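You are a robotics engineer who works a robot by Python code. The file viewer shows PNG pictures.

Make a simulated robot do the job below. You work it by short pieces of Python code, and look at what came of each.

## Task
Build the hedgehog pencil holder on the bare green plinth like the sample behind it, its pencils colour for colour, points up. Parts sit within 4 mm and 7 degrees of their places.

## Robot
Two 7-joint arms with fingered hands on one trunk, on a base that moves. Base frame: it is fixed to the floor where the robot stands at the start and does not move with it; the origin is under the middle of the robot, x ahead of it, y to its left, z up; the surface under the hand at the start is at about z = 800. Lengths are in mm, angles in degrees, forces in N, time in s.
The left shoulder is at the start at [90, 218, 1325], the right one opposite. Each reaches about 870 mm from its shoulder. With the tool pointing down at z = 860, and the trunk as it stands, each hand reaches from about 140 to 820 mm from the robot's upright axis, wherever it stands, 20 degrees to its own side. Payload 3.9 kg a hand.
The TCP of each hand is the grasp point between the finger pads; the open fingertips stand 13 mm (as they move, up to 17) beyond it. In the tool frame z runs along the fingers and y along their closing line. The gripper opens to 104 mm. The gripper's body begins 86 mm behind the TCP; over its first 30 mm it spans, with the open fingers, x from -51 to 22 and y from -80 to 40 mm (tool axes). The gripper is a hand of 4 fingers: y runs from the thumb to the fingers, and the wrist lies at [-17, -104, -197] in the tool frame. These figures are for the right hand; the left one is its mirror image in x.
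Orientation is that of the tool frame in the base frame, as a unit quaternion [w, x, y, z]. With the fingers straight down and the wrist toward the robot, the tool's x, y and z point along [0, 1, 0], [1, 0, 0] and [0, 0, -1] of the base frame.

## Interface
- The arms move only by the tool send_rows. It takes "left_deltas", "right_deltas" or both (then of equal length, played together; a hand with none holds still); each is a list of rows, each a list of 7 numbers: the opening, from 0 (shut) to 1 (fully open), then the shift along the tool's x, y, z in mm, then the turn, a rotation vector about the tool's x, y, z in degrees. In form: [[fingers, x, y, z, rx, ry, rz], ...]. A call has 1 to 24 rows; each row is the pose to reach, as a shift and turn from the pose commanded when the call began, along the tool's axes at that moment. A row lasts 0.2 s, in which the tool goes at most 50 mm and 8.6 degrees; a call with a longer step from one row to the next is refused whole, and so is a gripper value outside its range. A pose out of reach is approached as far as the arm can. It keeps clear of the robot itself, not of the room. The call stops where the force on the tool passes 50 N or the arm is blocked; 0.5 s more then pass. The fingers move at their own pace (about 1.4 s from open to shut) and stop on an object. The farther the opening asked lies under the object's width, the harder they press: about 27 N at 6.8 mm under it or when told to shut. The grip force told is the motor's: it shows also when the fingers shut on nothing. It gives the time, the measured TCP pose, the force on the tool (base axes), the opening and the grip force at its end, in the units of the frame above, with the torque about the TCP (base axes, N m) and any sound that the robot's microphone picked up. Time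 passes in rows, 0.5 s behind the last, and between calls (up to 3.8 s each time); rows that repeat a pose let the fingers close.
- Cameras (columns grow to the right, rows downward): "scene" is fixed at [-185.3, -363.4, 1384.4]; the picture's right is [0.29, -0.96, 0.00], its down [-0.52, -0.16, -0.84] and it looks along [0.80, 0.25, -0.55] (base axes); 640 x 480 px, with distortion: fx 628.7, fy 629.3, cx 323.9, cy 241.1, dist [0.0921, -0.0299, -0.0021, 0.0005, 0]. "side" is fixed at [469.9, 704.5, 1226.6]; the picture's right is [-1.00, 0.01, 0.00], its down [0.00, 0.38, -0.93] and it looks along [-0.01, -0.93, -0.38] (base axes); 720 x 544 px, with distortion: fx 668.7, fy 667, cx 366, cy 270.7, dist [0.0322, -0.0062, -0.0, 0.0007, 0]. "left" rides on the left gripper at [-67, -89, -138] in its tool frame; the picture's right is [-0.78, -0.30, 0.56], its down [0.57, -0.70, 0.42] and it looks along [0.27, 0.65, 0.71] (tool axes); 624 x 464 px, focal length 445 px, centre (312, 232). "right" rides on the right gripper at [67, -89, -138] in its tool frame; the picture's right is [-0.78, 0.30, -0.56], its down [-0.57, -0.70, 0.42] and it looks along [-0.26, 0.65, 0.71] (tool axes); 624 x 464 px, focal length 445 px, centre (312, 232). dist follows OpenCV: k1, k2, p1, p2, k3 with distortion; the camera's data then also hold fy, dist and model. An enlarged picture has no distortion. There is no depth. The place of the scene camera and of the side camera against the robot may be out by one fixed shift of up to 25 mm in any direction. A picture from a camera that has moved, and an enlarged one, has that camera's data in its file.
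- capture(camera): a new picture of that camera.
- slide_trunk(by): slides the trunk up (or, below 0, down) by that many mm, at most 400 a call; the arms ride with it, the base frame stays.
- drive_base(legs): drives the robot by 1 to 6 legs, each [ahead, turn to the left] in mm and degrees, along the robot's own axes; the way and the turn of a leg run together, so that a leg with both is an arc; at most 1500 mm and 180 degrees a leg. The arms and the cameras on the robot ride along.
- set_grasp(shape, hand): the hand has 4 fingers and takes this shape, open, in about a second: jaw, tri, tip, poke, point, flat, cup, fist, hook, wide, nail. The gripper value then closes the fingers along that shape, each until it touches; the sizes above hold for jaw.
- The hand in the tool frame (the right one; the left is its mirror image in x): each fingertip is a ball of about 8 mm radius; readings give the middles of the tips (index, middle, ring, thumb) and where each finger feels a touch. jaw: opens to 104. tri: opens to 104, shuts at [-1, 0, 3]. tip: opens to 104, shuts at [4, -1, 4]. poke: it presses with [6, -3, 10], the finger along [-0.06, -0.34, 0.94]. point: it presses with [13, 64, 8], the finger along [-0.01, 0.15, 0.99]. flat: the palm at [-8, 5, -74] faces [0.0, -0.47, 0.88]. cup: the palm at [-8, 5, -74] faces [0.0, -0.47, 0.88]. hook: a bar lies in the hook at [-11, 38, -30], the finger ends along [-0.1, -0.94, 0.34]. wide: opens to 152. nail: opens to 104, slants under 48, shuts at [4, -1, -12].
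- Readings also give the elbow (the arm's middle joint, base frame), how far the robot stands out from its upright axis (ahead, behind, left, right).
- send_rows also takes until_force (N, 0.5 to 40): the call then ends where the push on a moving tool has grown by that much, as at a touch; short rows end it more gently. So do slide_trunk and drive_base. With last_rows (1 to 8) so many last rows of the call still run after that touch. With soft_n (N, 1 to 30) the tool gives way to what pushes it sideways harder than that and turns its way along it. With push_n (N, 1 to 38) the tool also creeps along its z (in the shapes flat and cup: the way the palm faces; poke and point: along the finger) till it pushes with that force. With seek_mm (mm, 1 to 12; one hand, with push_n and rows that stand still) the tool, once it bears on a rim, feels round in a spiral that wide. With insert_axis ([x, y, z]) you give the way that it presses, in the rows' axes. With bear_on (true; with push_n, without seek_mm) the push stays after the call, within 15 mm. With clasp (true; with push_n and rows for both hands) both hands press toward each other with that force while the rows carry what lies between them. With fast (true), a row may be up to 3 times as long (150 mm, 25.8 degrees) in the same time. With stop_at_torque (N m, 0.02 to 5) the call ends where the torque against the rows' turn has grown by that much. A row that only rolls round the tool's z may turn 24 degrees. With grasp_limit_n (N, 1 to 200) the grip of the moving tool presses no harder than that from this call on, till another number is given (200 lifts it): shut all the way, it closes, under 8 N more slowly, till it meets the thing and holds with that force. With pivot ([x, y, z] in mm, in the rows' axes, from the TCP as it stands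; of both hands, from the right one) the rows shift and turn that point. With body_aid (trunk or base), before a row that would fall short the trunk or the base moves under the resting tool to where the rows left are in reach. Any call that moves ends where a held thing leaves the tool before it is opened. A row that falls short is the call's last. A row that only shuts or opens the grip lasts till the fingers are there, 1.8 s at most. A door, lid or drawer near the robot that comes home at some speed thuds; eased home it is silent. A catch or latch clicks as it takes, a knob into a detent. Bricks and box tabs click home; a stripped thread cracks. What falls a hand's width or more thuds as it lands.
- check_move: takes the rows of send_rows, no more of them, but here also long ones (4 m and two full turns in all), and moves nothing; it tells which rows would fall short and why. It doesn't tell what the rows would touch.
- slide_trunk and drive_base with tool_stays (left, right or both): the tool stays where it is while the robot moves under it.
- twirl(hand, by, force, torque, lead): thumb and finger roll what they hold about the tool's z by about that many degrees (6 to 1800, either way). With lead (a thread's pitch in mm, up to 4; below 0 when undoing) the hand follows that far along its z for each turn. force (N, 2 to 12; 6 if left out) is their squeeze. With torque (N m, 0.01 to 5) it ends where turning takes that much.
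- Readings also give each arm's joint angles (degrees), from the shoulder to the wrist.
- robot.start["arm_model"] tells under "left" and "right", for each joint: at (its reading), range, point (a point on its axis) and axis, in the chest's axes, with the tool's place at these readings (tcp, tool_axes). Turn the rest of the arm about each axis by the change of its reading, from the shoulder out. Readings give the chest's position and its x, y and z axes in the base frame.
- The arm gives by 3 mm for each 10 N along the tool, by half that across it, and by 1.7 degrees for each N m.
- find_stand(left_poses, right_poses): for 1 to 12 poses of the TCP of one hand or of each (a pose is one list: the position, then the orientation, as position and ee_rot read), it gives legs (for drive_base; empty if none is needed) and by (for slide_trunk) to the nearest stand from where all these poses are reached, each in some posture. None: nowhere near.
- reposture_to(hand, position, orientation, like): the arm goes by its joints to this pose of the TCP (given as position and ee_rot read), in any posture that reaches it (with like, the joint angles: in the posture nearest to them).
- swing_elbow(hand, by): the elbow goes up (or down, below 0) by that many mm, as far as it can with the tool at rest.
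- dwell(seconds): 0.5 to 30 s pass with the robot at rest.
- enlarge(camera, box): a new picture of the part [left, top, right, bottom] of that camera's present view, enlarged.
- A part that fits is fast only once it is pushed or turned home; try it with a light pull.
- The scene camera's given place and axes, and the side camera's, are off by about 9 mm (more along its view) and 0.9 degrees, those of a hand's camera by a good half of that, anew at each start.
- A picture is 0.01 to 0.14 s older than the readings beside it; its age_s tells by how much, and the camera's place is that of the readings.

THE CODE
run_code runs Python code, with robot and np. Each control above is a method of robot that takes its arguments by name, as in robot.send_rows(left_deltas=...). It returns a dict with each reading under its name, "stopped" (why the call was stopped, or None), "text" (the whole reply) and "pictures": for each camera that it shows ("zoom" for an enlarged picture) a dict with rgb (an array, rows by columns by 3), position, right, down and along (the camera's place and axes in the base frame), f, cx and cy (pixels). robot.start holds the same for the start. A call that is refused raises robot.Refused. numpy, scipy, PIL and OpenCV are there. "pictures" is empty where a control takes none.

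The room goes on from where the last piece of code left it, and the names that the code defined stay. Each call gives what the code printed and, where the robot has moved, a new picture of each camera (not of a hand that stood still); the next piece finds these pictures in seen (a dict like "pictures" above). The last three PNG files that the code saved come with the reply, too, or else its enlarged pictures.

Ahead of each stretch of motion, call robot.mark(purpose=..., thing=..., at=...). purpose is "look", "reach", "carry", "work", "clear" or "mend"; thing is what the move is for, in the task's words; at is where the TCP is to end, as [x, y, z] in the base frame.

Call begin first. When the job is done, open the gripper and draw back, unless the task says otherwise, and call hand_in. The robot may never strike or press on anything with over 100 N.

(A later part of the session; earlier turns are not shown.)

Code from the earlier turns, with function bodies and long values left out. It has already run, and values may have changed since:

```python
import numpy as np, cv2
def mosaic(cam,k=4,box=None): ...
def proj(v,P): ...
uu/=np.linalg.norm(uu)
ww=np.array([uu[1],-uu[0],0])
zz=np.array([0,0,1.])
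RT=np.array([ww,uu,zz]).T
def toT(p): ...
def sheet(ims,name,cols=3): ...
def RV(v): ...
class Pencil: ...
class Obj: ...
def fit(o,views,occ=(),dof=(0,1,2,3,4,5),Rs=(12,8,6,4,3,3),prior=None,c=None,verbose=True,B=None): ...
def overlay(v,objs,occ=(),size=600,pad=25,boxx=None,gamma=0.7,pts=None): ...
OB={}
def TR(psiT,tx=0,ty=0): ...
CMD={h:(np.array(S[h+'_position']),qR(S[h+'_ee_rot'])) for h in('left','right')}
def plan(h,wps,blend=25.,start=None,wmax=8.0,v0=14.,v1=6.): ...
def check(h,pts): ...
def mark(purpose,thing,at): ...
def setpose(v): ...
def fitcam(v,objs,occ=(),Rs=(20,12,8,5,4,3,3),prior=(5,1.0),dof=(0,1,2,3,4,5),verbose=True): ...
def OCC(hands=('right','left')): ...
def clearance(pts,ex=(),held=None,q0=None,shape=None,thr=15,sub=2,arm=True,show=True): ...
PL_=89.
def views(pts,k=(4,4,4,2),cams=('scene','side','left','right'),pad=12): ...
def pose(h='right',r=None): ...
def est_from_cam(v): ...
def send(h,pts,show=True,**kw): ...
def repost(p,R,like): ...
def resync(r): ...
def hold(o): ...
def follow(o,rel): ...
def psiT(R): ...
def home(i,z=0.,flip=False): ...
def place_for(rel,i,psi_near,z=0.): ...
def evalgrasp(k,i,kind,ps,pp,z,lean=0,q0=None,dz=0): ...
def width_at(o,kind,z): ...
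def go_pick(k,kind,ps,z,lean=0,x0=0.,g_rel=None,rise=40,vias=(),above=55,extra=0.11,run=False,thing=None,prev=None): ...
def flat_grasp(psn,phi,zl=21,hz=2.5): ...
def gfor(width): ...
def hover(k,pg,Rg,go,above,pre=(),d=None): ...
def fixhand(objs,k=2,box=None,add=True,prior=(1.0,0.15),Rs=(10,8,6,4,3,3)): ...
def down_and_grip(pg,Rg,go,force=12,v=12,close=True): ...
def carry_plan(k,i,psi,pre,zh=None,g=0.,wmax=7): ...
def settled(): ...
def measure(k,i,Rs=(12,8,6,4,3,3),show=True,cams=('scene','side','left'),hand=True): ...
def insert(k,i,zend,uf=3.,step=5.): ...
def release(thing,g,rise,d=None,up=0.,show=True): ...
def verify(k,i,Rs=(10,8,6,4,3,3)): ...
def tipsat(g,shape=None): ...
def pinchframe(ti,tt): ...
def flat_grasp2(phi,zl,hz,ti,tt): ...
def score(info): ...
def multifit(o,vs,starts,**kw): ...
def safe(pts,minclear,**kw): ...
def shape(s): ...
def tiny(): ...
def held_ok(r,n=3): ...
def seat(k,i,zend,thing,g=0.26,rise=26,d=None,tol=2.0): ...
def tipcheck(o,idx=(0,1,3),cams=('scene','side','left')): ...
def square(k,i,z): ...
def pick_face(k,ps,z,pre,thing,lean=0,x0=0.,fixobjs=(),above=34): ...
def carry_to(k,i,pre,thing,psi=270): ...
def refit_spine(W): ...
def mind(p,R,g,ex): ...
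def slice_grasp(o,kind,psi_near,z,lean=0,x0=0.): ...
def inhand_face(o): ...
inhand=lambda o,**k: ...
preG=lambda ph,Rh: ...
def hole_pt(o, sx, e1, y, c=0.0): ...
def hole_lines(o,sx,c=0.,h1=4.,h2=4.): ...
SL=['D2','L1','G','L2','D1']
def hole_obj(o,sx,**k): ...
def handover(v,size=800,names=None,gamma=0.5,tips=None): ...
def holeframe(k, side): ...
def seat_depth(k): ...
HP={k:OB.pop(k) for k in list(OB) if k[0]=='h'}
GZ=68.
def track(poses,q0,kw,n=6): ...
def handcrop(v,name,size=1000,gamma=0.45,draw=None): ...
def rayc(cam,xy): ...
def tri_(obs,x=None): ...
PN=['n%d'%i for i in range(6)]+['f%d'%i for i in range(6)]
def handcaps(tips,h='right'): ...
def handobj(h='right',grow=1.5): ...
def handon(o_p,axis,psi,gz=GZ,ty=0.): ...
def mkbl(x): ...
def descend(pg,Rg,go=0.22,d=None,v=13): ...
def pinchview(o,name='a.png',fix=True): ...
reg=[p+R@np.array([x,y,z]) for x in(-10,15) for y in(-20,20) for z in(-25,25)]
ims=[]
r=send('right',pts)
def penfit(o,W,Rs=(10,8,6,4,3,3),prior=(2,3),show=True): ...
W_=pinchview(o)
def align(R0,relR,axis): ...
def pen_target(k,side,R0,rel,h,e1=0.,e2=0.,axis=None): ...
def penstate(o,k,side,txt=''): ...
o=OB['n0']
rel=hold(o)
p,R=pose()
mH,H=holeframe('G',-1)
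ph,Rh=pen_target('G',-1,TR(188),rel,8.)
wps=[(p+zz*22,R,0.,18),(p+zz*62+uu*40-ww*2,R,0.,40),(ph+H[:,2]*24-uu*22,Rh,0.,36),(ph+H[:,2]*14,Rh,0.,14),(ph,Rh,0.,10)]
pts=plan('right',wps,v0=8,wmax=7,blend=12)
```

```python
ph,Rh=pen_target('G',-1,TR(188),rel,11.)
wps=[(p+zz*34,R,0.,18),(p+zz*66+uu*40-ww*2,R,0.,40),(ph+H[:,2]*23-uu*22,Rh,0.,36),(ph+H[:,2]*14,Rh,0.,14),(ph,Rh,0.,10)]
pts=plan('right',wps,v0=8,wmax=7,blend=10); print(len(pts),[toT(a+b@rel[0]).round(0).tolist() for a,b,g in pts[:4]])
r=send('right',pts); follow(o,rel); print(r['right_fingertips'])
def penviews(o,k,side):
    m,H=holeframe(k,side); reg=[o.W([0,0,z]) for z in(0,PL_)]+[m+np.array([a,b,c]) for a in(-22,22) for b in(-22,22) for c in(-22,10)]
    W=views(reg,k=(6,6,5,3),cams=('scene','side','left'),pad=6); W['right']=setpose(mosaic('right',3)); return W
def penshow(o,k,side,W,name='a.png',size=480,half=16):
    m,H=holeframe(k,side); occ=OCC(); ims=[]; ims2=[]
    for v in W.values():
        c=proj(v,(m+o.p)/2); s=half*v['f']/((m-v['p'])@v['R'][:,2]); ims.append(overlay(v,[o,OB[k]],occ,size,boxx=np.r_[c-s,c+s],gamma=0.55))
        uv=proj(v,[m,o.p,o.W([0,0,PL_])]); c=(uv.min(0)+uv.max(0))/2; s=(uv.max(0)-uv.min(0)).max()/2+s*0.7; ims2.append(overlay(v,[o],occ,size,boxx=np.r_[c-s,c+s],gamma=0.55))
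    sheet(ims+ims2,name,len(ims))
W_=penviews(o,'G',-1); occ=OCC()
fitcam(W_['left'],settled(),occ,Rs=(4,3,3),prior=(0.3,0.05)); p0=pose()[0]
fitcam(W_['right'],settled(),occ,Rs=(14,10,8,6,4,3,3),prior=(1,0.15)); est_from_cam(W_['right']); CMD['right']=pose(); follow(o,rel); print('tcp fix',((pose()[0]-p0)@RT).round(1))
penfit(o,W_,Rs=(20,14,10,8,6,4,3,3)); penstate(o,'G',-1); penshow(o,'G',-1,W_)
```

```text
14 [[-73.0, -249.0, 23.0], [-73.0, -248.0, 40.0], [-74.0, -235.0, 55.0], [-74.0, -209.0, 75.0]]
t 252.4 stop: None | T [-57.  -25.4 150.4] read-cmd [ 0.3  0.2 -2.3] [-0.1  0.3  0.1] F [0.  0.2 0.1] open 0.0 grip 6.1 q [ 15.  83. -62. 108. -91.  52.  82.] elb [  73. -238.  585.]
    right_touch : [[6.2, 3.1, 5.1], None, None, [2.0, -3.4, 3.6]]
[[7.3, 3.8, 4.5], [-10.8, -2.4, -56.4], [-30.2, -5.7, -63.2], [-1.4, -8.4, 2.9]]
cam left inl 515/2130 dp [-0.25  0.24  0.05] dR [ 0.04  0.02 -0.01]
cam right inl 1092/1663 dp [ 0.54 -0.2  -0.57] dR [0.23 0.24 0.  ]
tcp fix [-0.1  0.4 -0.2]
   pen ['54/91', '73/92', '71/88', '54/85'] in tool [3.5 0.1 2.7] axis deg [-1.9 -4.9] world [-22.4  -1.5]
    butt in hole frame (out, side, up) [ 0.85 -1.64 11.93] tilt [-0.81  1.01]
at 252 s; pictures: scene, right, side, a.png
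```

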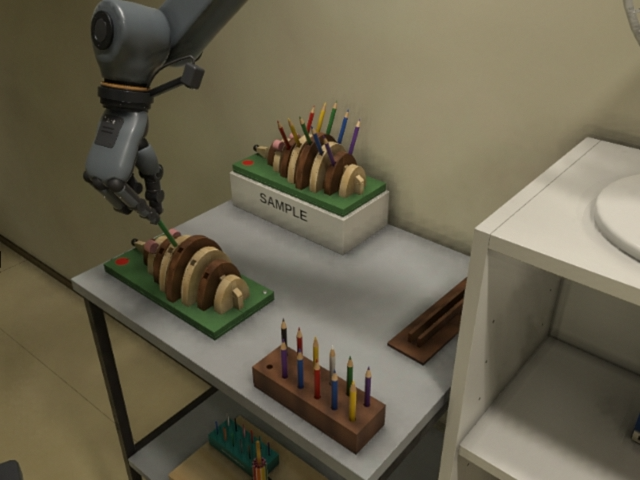

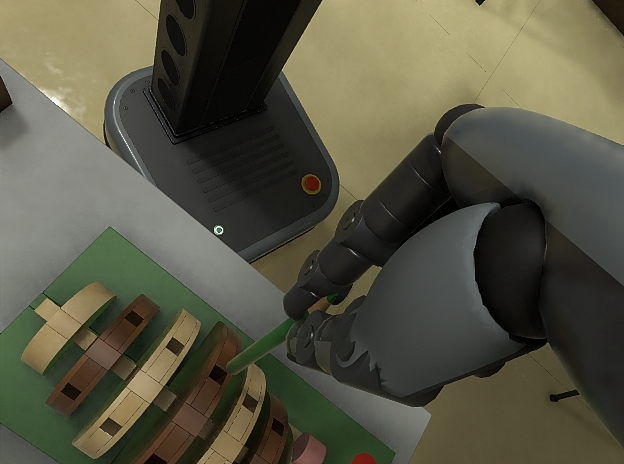

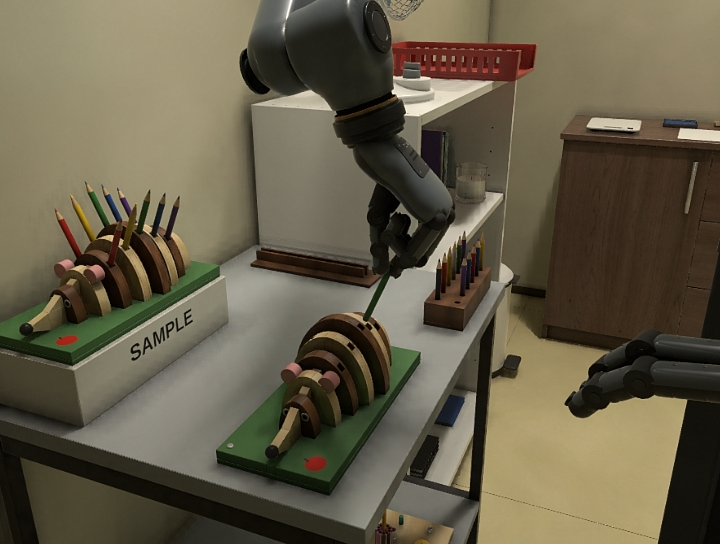

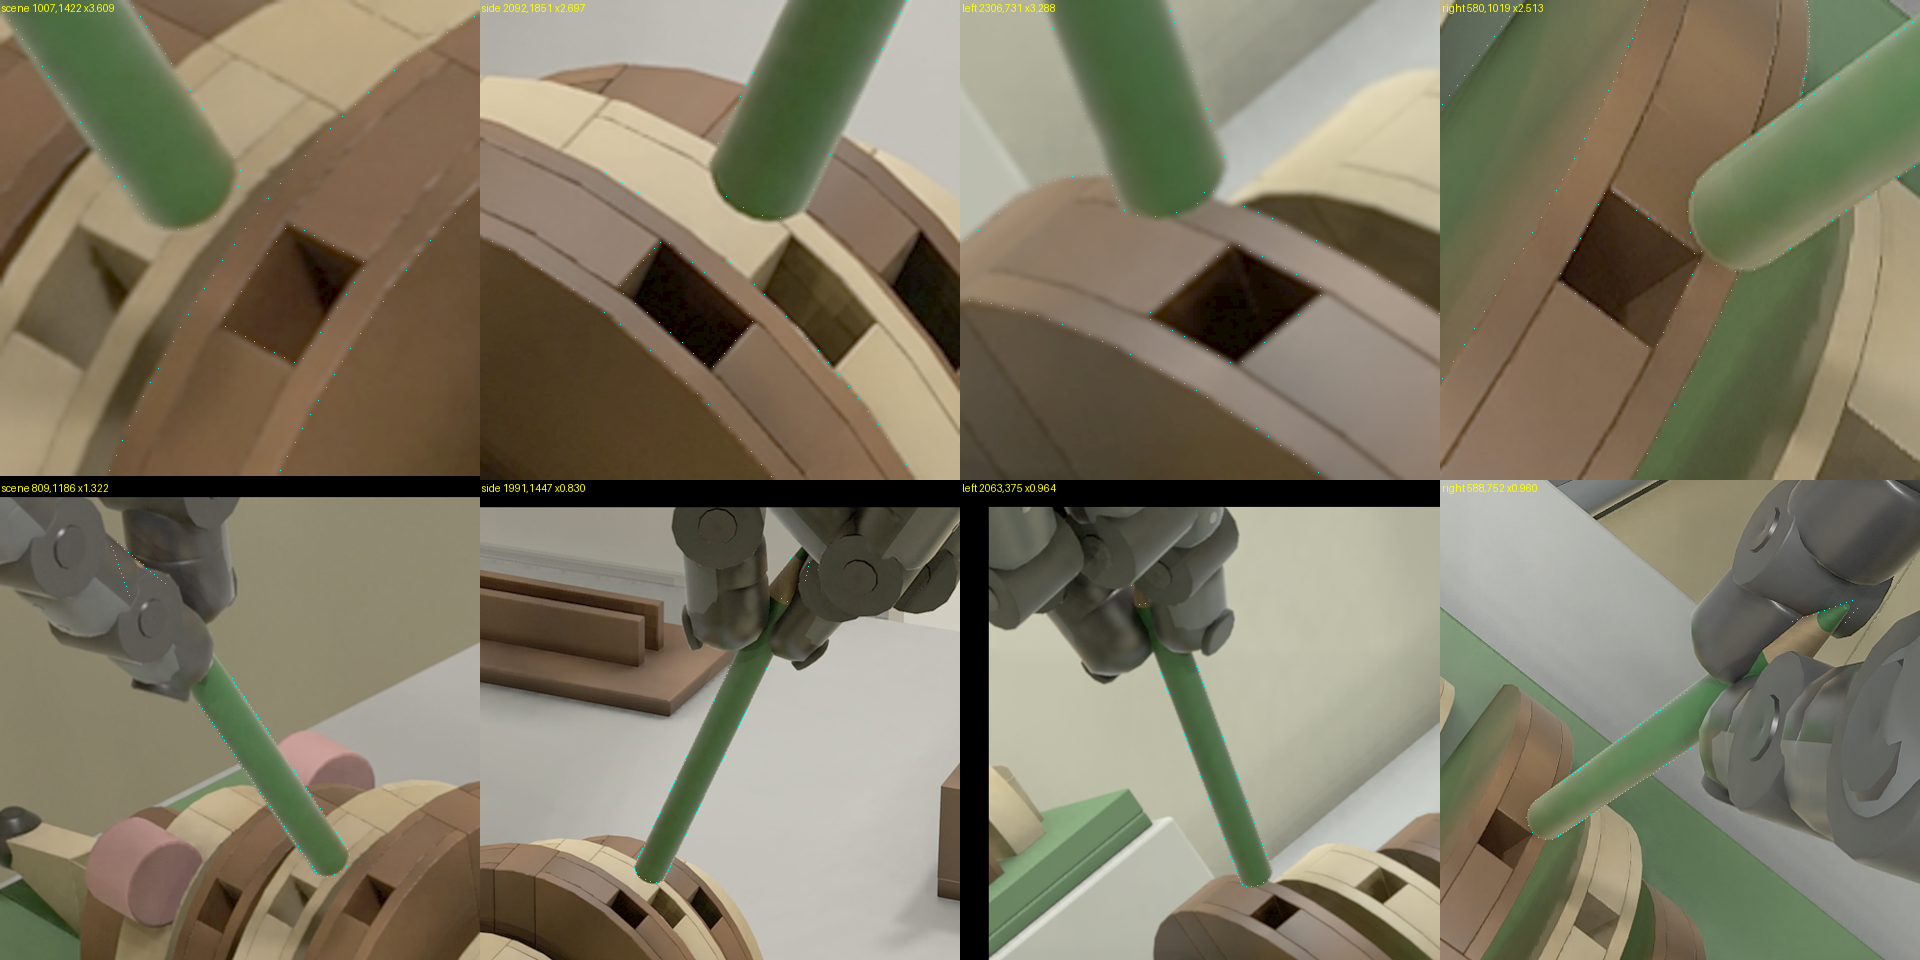

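```python
PL0=PL_; PL_=87.2; GZ=PL_-21.5
for k in PN:
    ob=OB[k]; ob.parts=[Pencil(PL_,3.5,15)]; ob.__dict__.pop('cl',None)
    if k!='n0': ob.p=ob.p+zz*(PL0-PL_)
for k in SL:
    for side in(1,-1):
        m,H=holeframe(k,side); HP['h'+k+('f' if side>0 else 'n')]=Obj([Pencil(PL_,3.5,15)],m-H[:,2]*seat_depth(k),H,rad=100)
penfit(o,W_,Rs=(4,3,3)); penstate(o,'G',-1)
def penmove(o,k,side,path,uf=None,g=0.,**kw):
    rel=hold(o); R0=pose()[1]; pts=[pen_target(k,side,R0,rel,h,e1,e2)+(g,) for e1,e2,h in path]
    if uf: kw['until_force']=uf
    r=send('right',pts,**kw); follow(o,rel); return r
def penmeasure(o,k,side,Rs=(10,8,6,4,3,3),show=True,slice_too=False):
    rel=hold(o); W=penviews(o,k,side); occ=OCC(); p0=pose()[0]
    fitcam(W['left'],settled(),occ,Rs=(4,3,3),prior=(0.2,0.03),verbose=False)
    fitcam(W['right'],settled(),occ,Rs=(14,10,8,6,4,3,3),prior=(1,0.15)); est_from_cam(W['right']); CMD['right']=pose(); follow(o,rel); print('   tcp fix',((pose()[0]-p0)@RT).round(1))
    if slice_too:
        s=OB[k]; m0=holeframe(k,side)[0]; fit(s,W.values(),occ,Rs=(4,3,3),prior=(0.5,0.5),verbose=False); print('   hole moved',((holeframe(k,side)[0]-m0)@RT).round(2))
    penfit(o,W,Rs=Rs); q,a=penstate(o,k,side)
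    if show: penshow(o,k,side,W)
    return W,q,a
r=penmove(o,'G',-1,[(0.4,-0.3,8.5),(0.3,0,5),(0.3,0,3.6)])
W_,q,a=penmeasure(o,'G',-1,slice_too=True)
```

```text
pen ['53/90', '75/91', '69/86', '50/83'] in tool [ 3.6 -0.2  4.9] axis deg [-2.1 -4.8] world [-22.3  -1.6]
    butt in hole frame (out, side, up) [ 0.91 -1.7  12.01] tilt [-0.94  1.19]
t 253.2 stop: None | T [-54.2 -25.1 142.2] read-cmd [ 0.8 -0.9 -0.9] [-0.3  0.   0. ] F [ 0.2 -0.3 -0.2] open 0.0 grip 5.8 q [ 16.  82. -62. 106. -92.  53.  84.] elb [  72. -234.  576.]
    right_touch : [[6.3, 2.9, 4.1], None, None, [1.1, -2.8, 4.1]]
cam right inl 1107/1711 dp [ 0.77 -0.45  0.29] dR [-0.03  0.01  0.  ]
   tcp fix [ 0.7 -0.5  0.3]
   hole moved [-0.01  0.02 -0.01]
   pen ['49/91', '72/88', '56/84', '47/83'] in tool [ 3.5 -0.2  5.2] axis deg [-2.1 -4.6] world [-23.   -0.4]
    butt in hole frame (out, side, up) [-0.34  0.57  3.24] tilt [-0.21 -0.22]
at 253 s; pictures: scene, right, side, a.png
```

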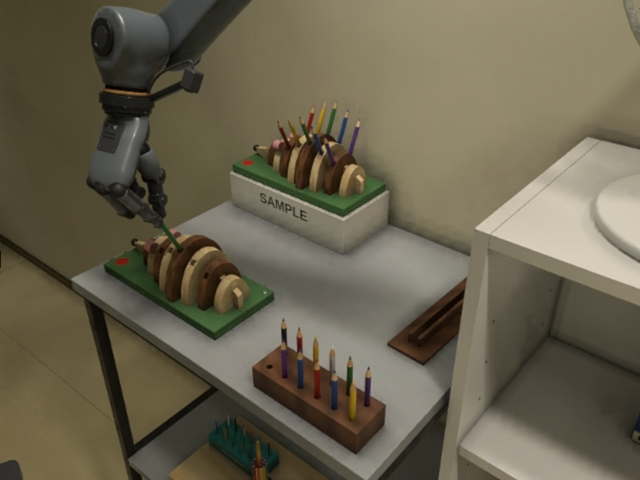

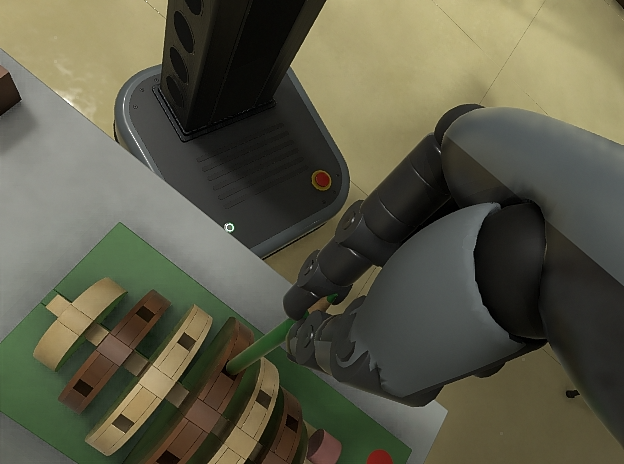

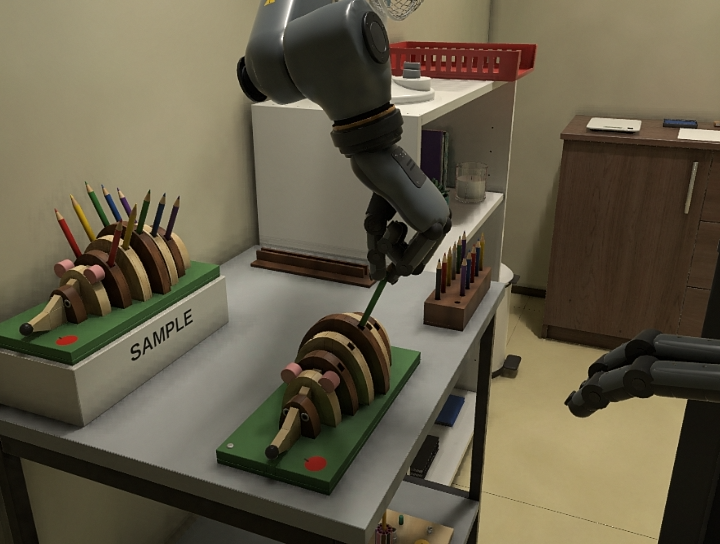

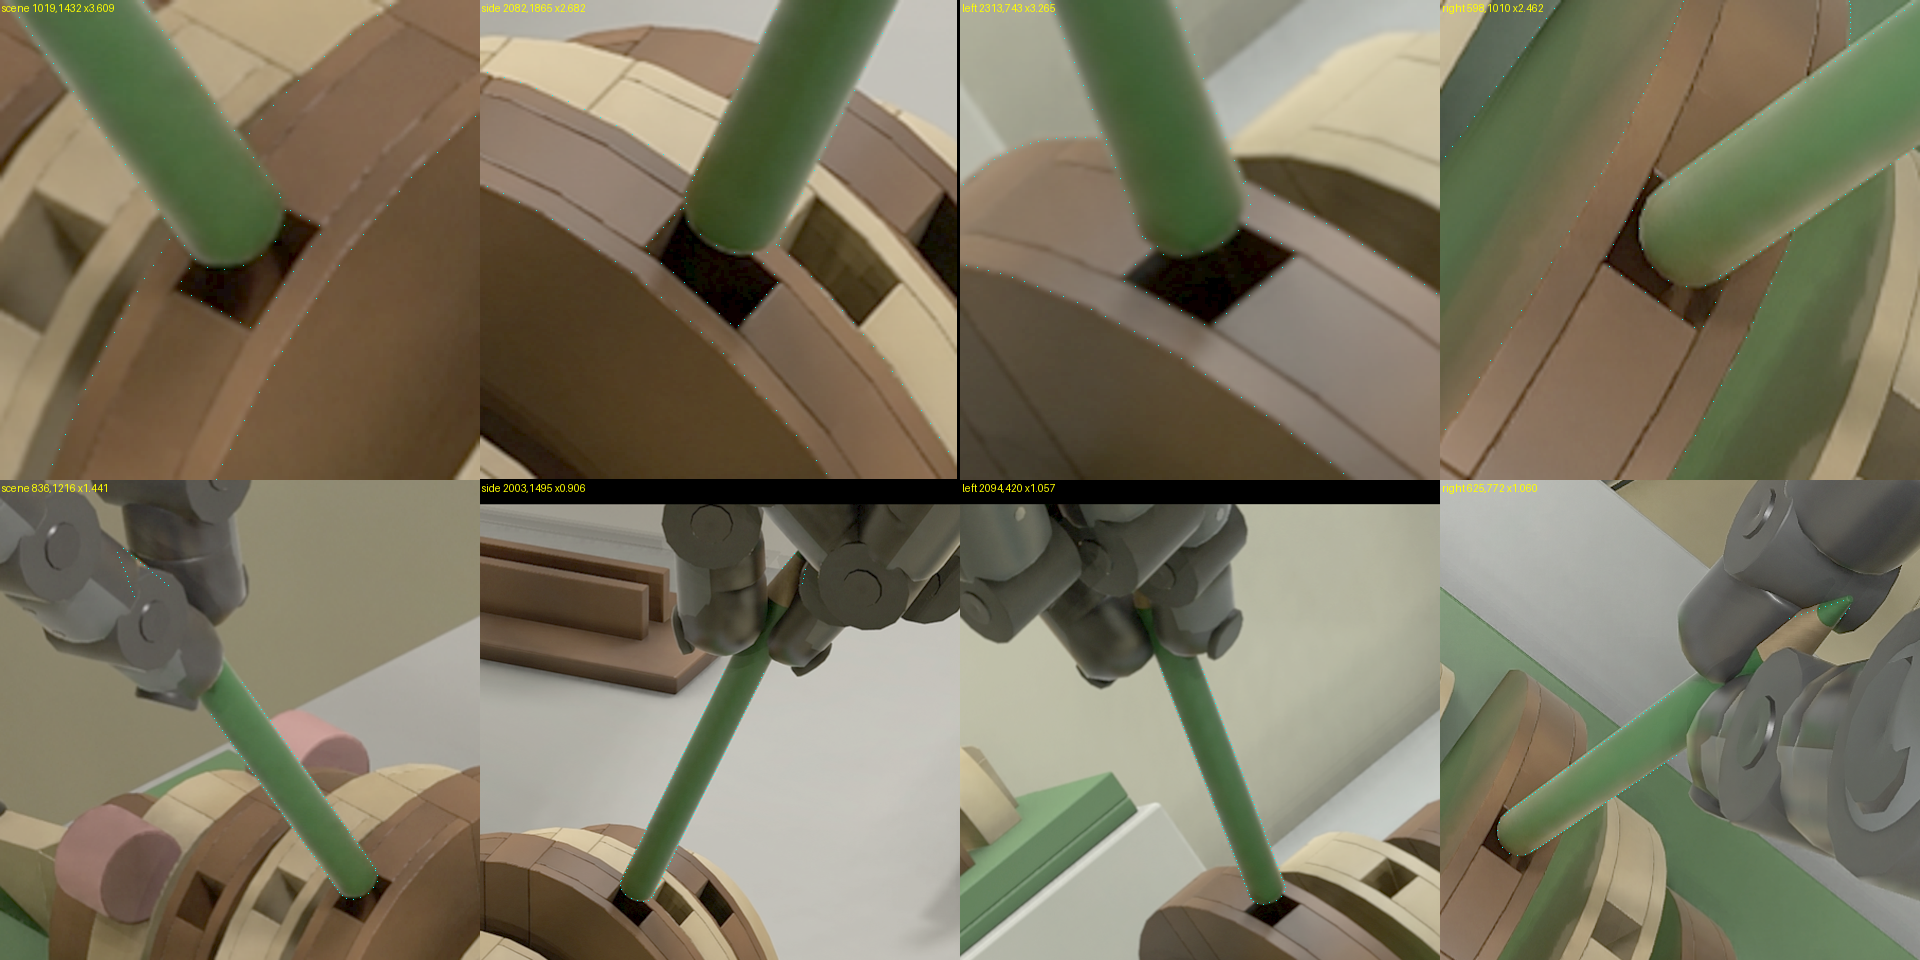

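```python
mark('work','green pencil',pen_target('G',-1,pose()[1],hold(o),-27.)[0])
D=seat_depth('G'); print(D)
r=penmove(o,'G',-1,[(0.35,0,2.2),(0.3,0,0.2),(0.1,0,-2.5),(0,0,-6.5),(0,0,-11),(0,0,-15.5),(0,0,-20),(0,0,-23.5),(0,0,-D+1),(0,0,-D)],uf=2.5)
print(r['right_fingertips']); W_,q,a=penmeasure(o,'G',-1,slice_too=True)
```

```text
27.336649964913974
t 254.5 stop: stopped in row 4 (right hand): the force on the tool changed by as much as was asked; the commanded pose now lies on the row's line, as far along as the tool got | T [-52.  -25.7 138.6] read-cmd [-10.4  -1.   23.3] [-0.4  0.3 -0.1] F [ 1.  -0.7 -0.2] open 0.0 grip 6.4 q [ 16.  81. -63. 106. -92.  53.  84.] elb [  71. -233.  574.]
    right_touch : [[5.7, 3.4, 3.8], None, None, [3.3, -3.2, 2.5]]
    stopped in row 4 (right hand) : the force on the tool changed by as much as was asked; the commanded pose now lies on the row's line, as far along as the tool got
[[7.5, 4.8, 3.8], [-10.8, -2.4, -56.4], [-30.8, -4.2, -63.5], [-0.1, -8.5, 2.6]]
cam right inl 1009/1704 dp [-1.31  0.44 -0.07] dR [ 0.21 -0.13 -0.04]
   tcp fix [-0.9  1.1  0. ]
   hole moved [ 0.68 -0.19 -0.01]
   pen ['48/91', '69/87', '62/86', '56/85'] in tool [ 4.  -0.1  4.4] axis deg [-0.6 -5.1] world [-23.7   1. ]
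    butt in hole frame (out, side, up) [0.51 1.5  0.63] tilt [ 0.52 -1.71]
at 255 s; pictures: scene, right, side, a.png
```

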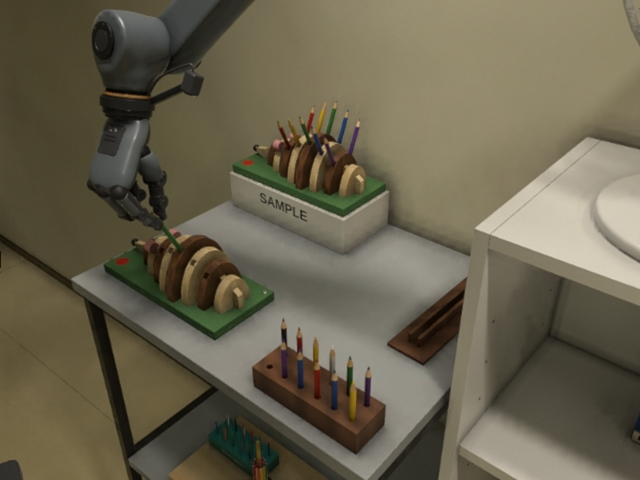

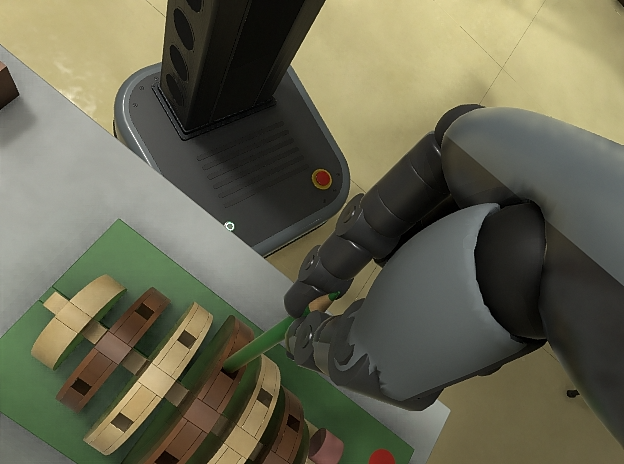

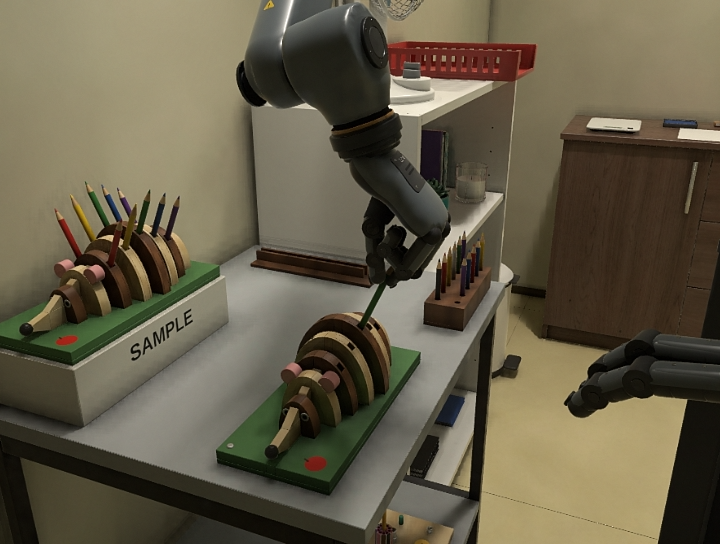

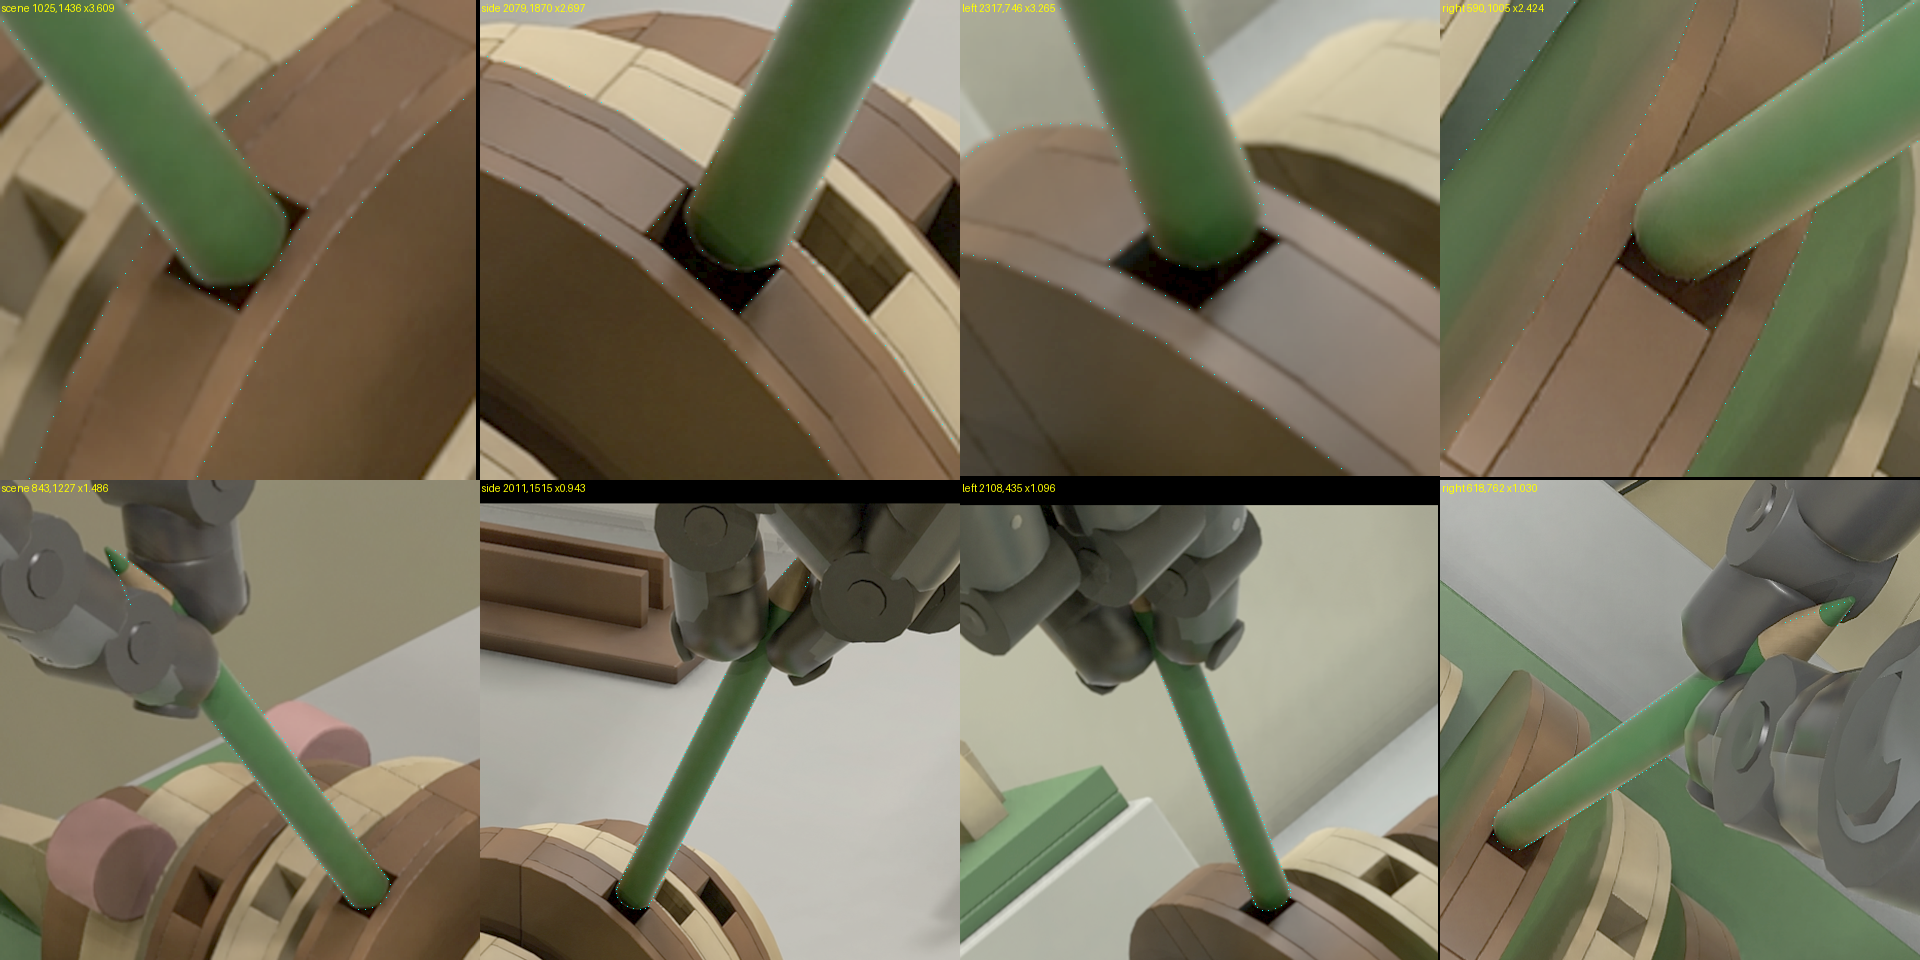

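```python
def penshift(o,k,side,path,uf=None,**kw):
    # pure shifts of the butt to (out, side, up), no turning
    rel=hold(o); p,R=pose(); m,H=holeframe(k,side); pts=[(p+(m+H@np.array(q,float)-o.p),R,0.) for q in path]
    if uf: kw['until_force']=uf
    r=send('right',pts,**kw); follow(o,rel); return r
print('spine',end=' '); refit_spine(W_)
mark('mend','green pencil',pen_target('G',-1,pose()[1],hold(o),-27.)[0])
r=penshift(o,'G',-1,[(0.5,1.0,1.5),(0.4,0.0,1.4)])
W_,q,a=penmeasure(o,'G',-1,slice_too=True)
```

```text
spine spine [-0.1  -0.65  0.69] [0.04 0.2  0.11]
t 255.2 stop: None | T [-53.1 -23.2 139.4] read-cmd [ 2.3 -1.1 -0.1] [-0.3  0.   0. ] F [-1.4  0.5 -0.2] open 0.0 grip 5.6 q [ 16.  81. -62. 105. -92.  53.  84.] elb [  70. -231.  574.]
    right_touch : [[6.1, 3.4, 4.5], None, None, [2.6, -2.1, 3.0]]
cam right inl 1156/1777 dp [ 0.43 -0.34  0.03] dR [0.03 0.01 0.01]
   tcp fix [ 0.4 -0.3  0.1]
   hole moved [-0.01  0.04  0.  ]
   pen ['56/92', '75/89', '57/86', '59/85'] in tool [3.9 0.  4.2] axis deg [-0.4 -5.5] world [-24.    1.1]
    butt in hole frame (out, side, up) [-0.28  0.35  1.42] tilt [ 0.89 -1.8 ]
at 255 s; pictures: scene, side, a.png
```

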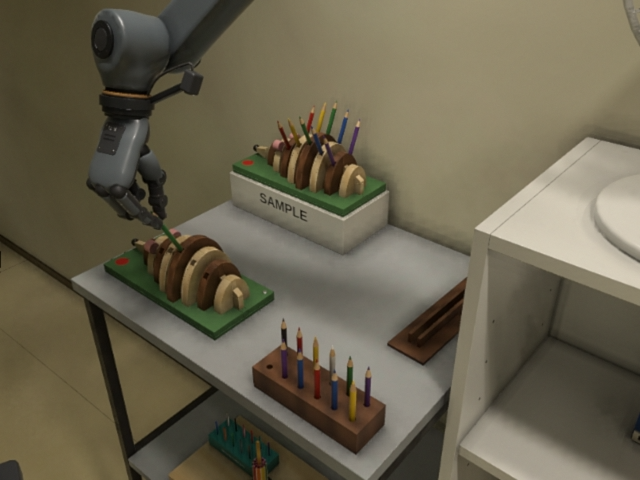

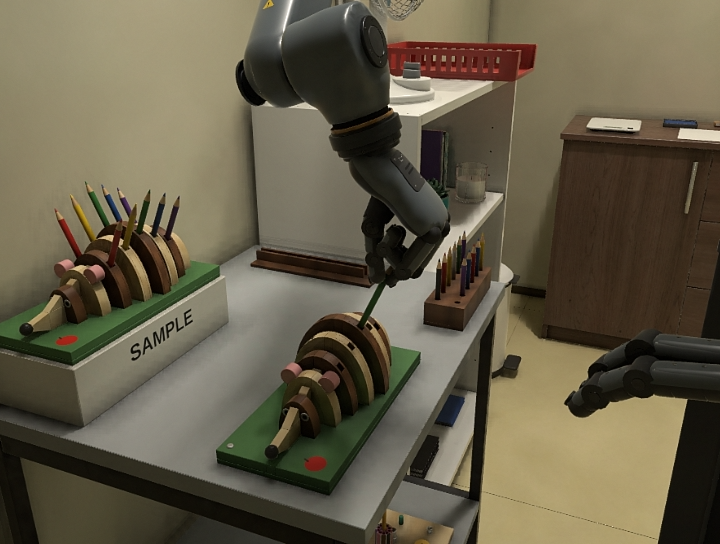

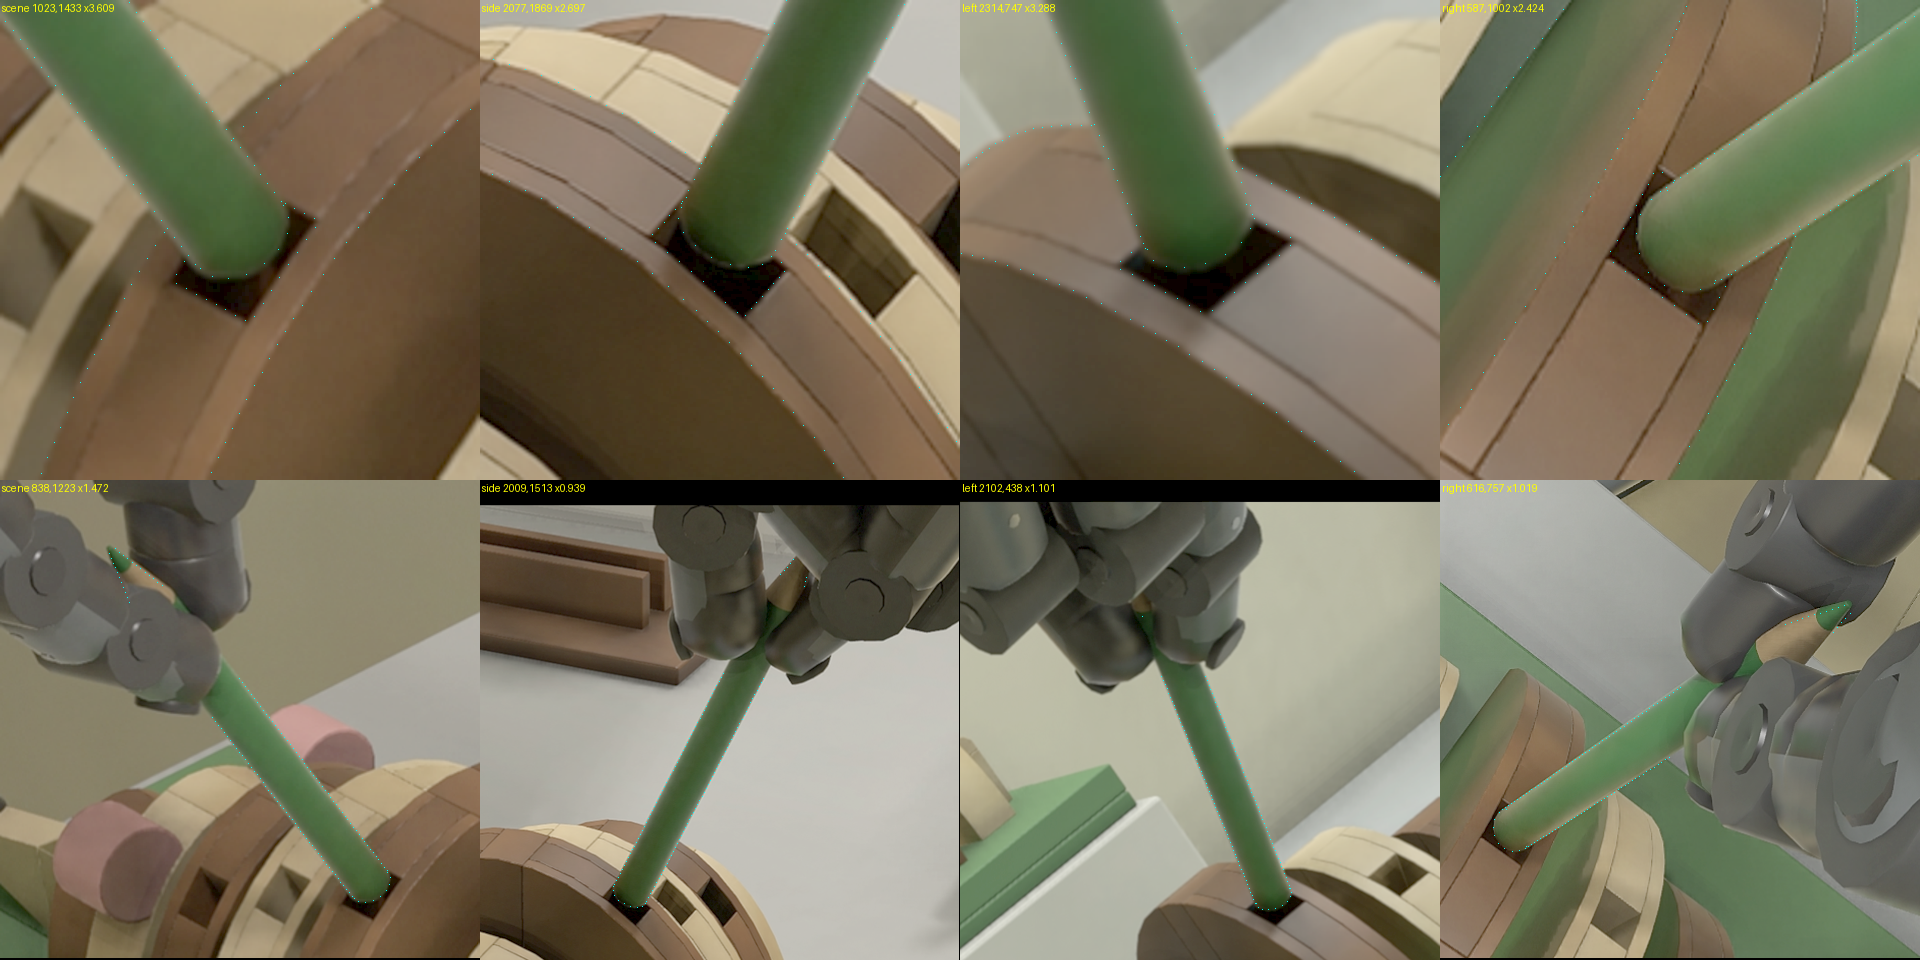

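```python
mark('work','green pencil',pen_target('G',-1,pose()[1],hold(o),-27.)[0])
r=penshift(o,'G',-1,[(0.55,0.05,1.2),(0.5,0,0.1),(0.1,0,-1.3),(0,0,-3.2)],uf=2.)
W_,q,a=penmeasure(o,'G',-1,slice_too=True)
```

```text
t 256.3 stop: None | T [-51.1 -23.1 135.1] read-cmd [ 0.7 -0.2  0.1] [-0.4  0.1  0. ] F [-0.2 -0.5  0.5] open 0.0 grip 6.4 q [ 16.  81. -63. 104. -92.  53.  83.] elb [  71. -233.  569.]
    right_touch : [[5.8, 3.1, 3.6], None, None, [3.5, -3.1, 3.5]]
cam right inl 1087/1775 dp [-0.27  0.53  0.66] dR [-0.03  0.04 -0.  ]
   tcp fix [-0.4  0.5  0.7]
   hole moved [-0.   -0.    0.01]
   pen ['42/81', '66/78', '42/73', '51/75'] in tool [4.  0.1 3.4] axis deg [-0.3 -5.5] world [-24.1   1.2]
    butt in hole frame (out, side, up) [ 0.   -0.31 -1.61] tilt [ 0.94 -1.89]
at 256 s; pictures: scene, right, side, a.png
```

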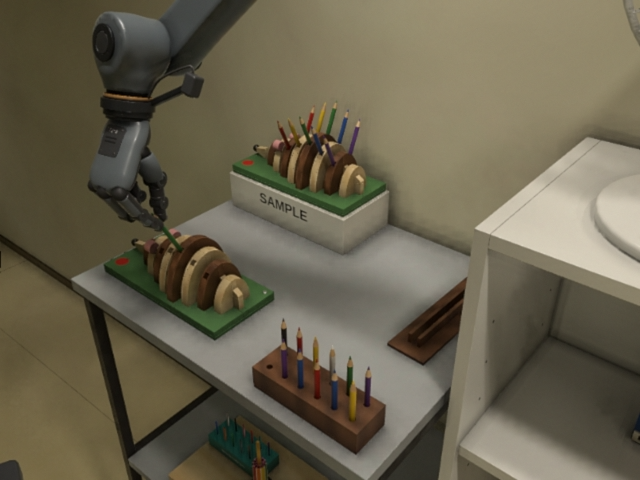

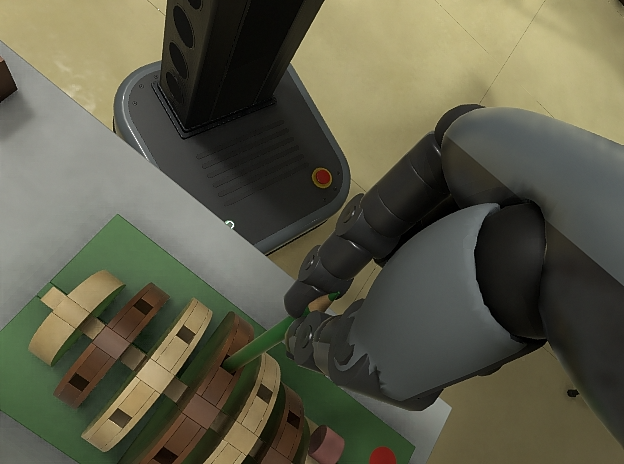

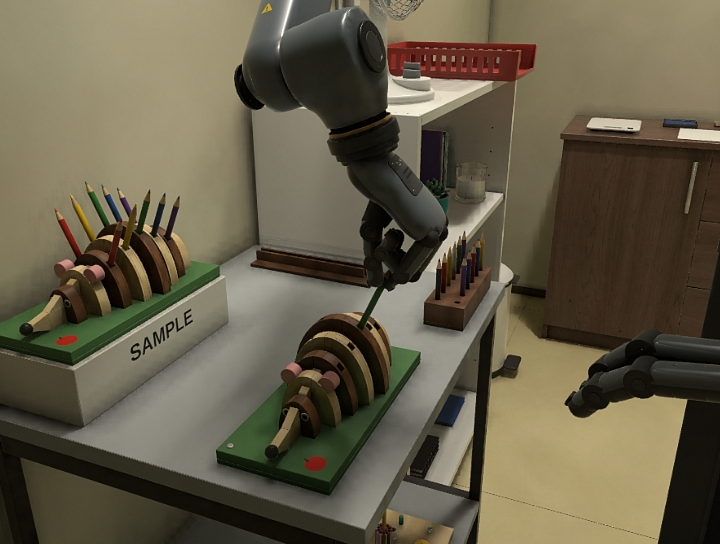

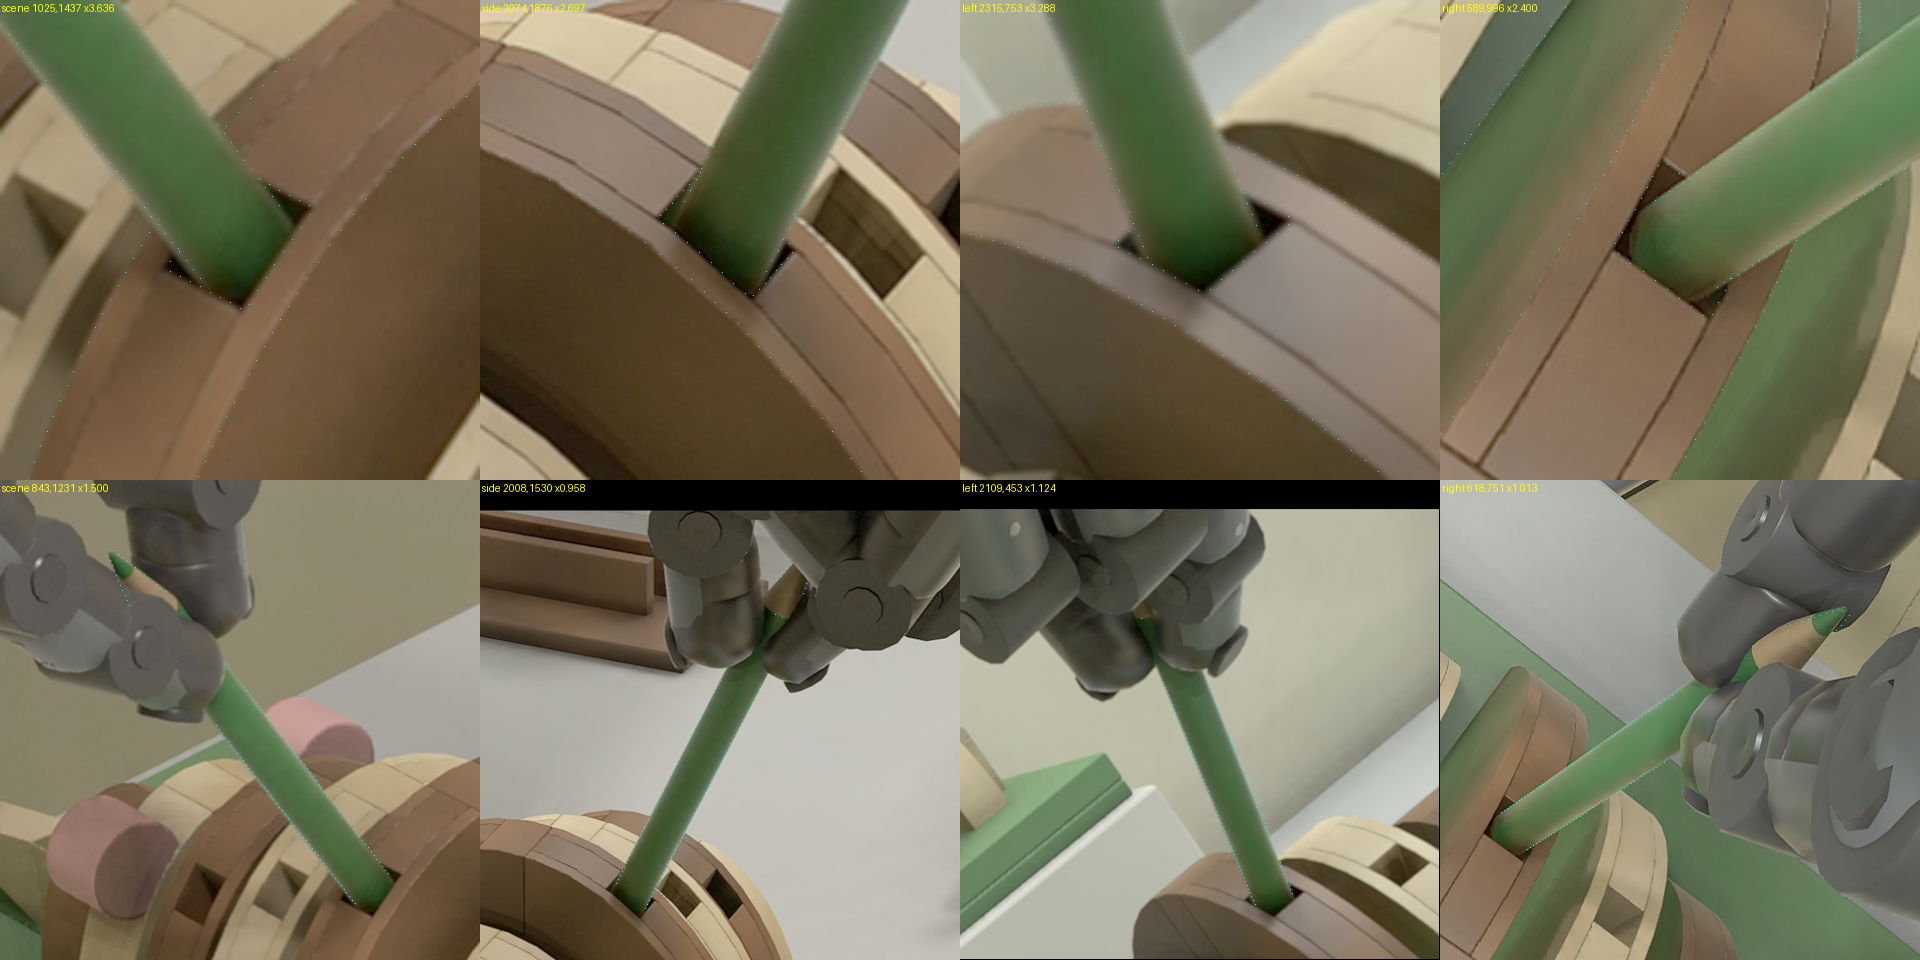

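```python
o.p=o.p-o.R[:,2]*0.8
r=penmove(o,'G',-1,[(0,0,-5),(0,0,-9.5),(0,0,-14),(0,0,-18.5),(0,0,-22.5),(0,0,-D+1.6),(0,0,-D),(0,0,-D-0.8)],uf=2.5)
penstate(o,'G',-1,'expected')
def penfit(o,W,Rs=(10,8,6,4,3,3),prior=(2,3),show=True,dof=(0,1,2,3,4)):
    inf=fit(o,W.values(),OCC(),dof=dof,Rs=Rs,c=[0,0,GZ],prior=prior,verbose=False,B=o.R.copy()); p,R=pose()
    if show: print('   pen',inf,'in tool',(R.T@(o.W([0,0,GZ])-p)).round(1),'axis deg',np.degrees(R.T@-o.R[:,2])[:2].round(1),'world',np.degrees(o.R[:,2]@RT)[:2].round(1))
    return inf
W_,q,a=penmeasure(o,'G',-1,slice_too=True)
```

```text
t 258.2 stop: None | T [-40.1 -24.9 112.8] read-cmd [-0.9 -0.8 -1.6] [-0.2 -0.5  0.1] F [-0.4 -0.3  0.2] open 0.0 grip 5.9 q [ 14.  79. -63. 100. -91.  50.  77.] elb [  65. -236.  562.]
    right_touch : [[6.0, 2.5, 3.9], None, None, [2.9, -2.9, 2.3]]
   expected butt in hole frame (out, side, up) [  0.05   0.06 -28.2 ] tilt [ 0.03 -0.01]
cam right inl 1010/1635 dp [-1.02 -0.79  0.12] dR [ 0.18 -0.35  0.06]
   tcp fix [-0.1 -0.3 -0. ]
   hole moved [-0.01 -0.01 -0.03]
   pen ['30/45', '36/44', '23/39', '20/40'] in tool [4.1 0.4 3.5] axis deg [-0.8 -5.6] world [-23.5  -1.4]
    butt in hole frame (out, side, up) [  0.01  -0.24 -27.39] tilt [0.32 0.67]
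at 258 s; pictures: scene, right, side, a.png
```

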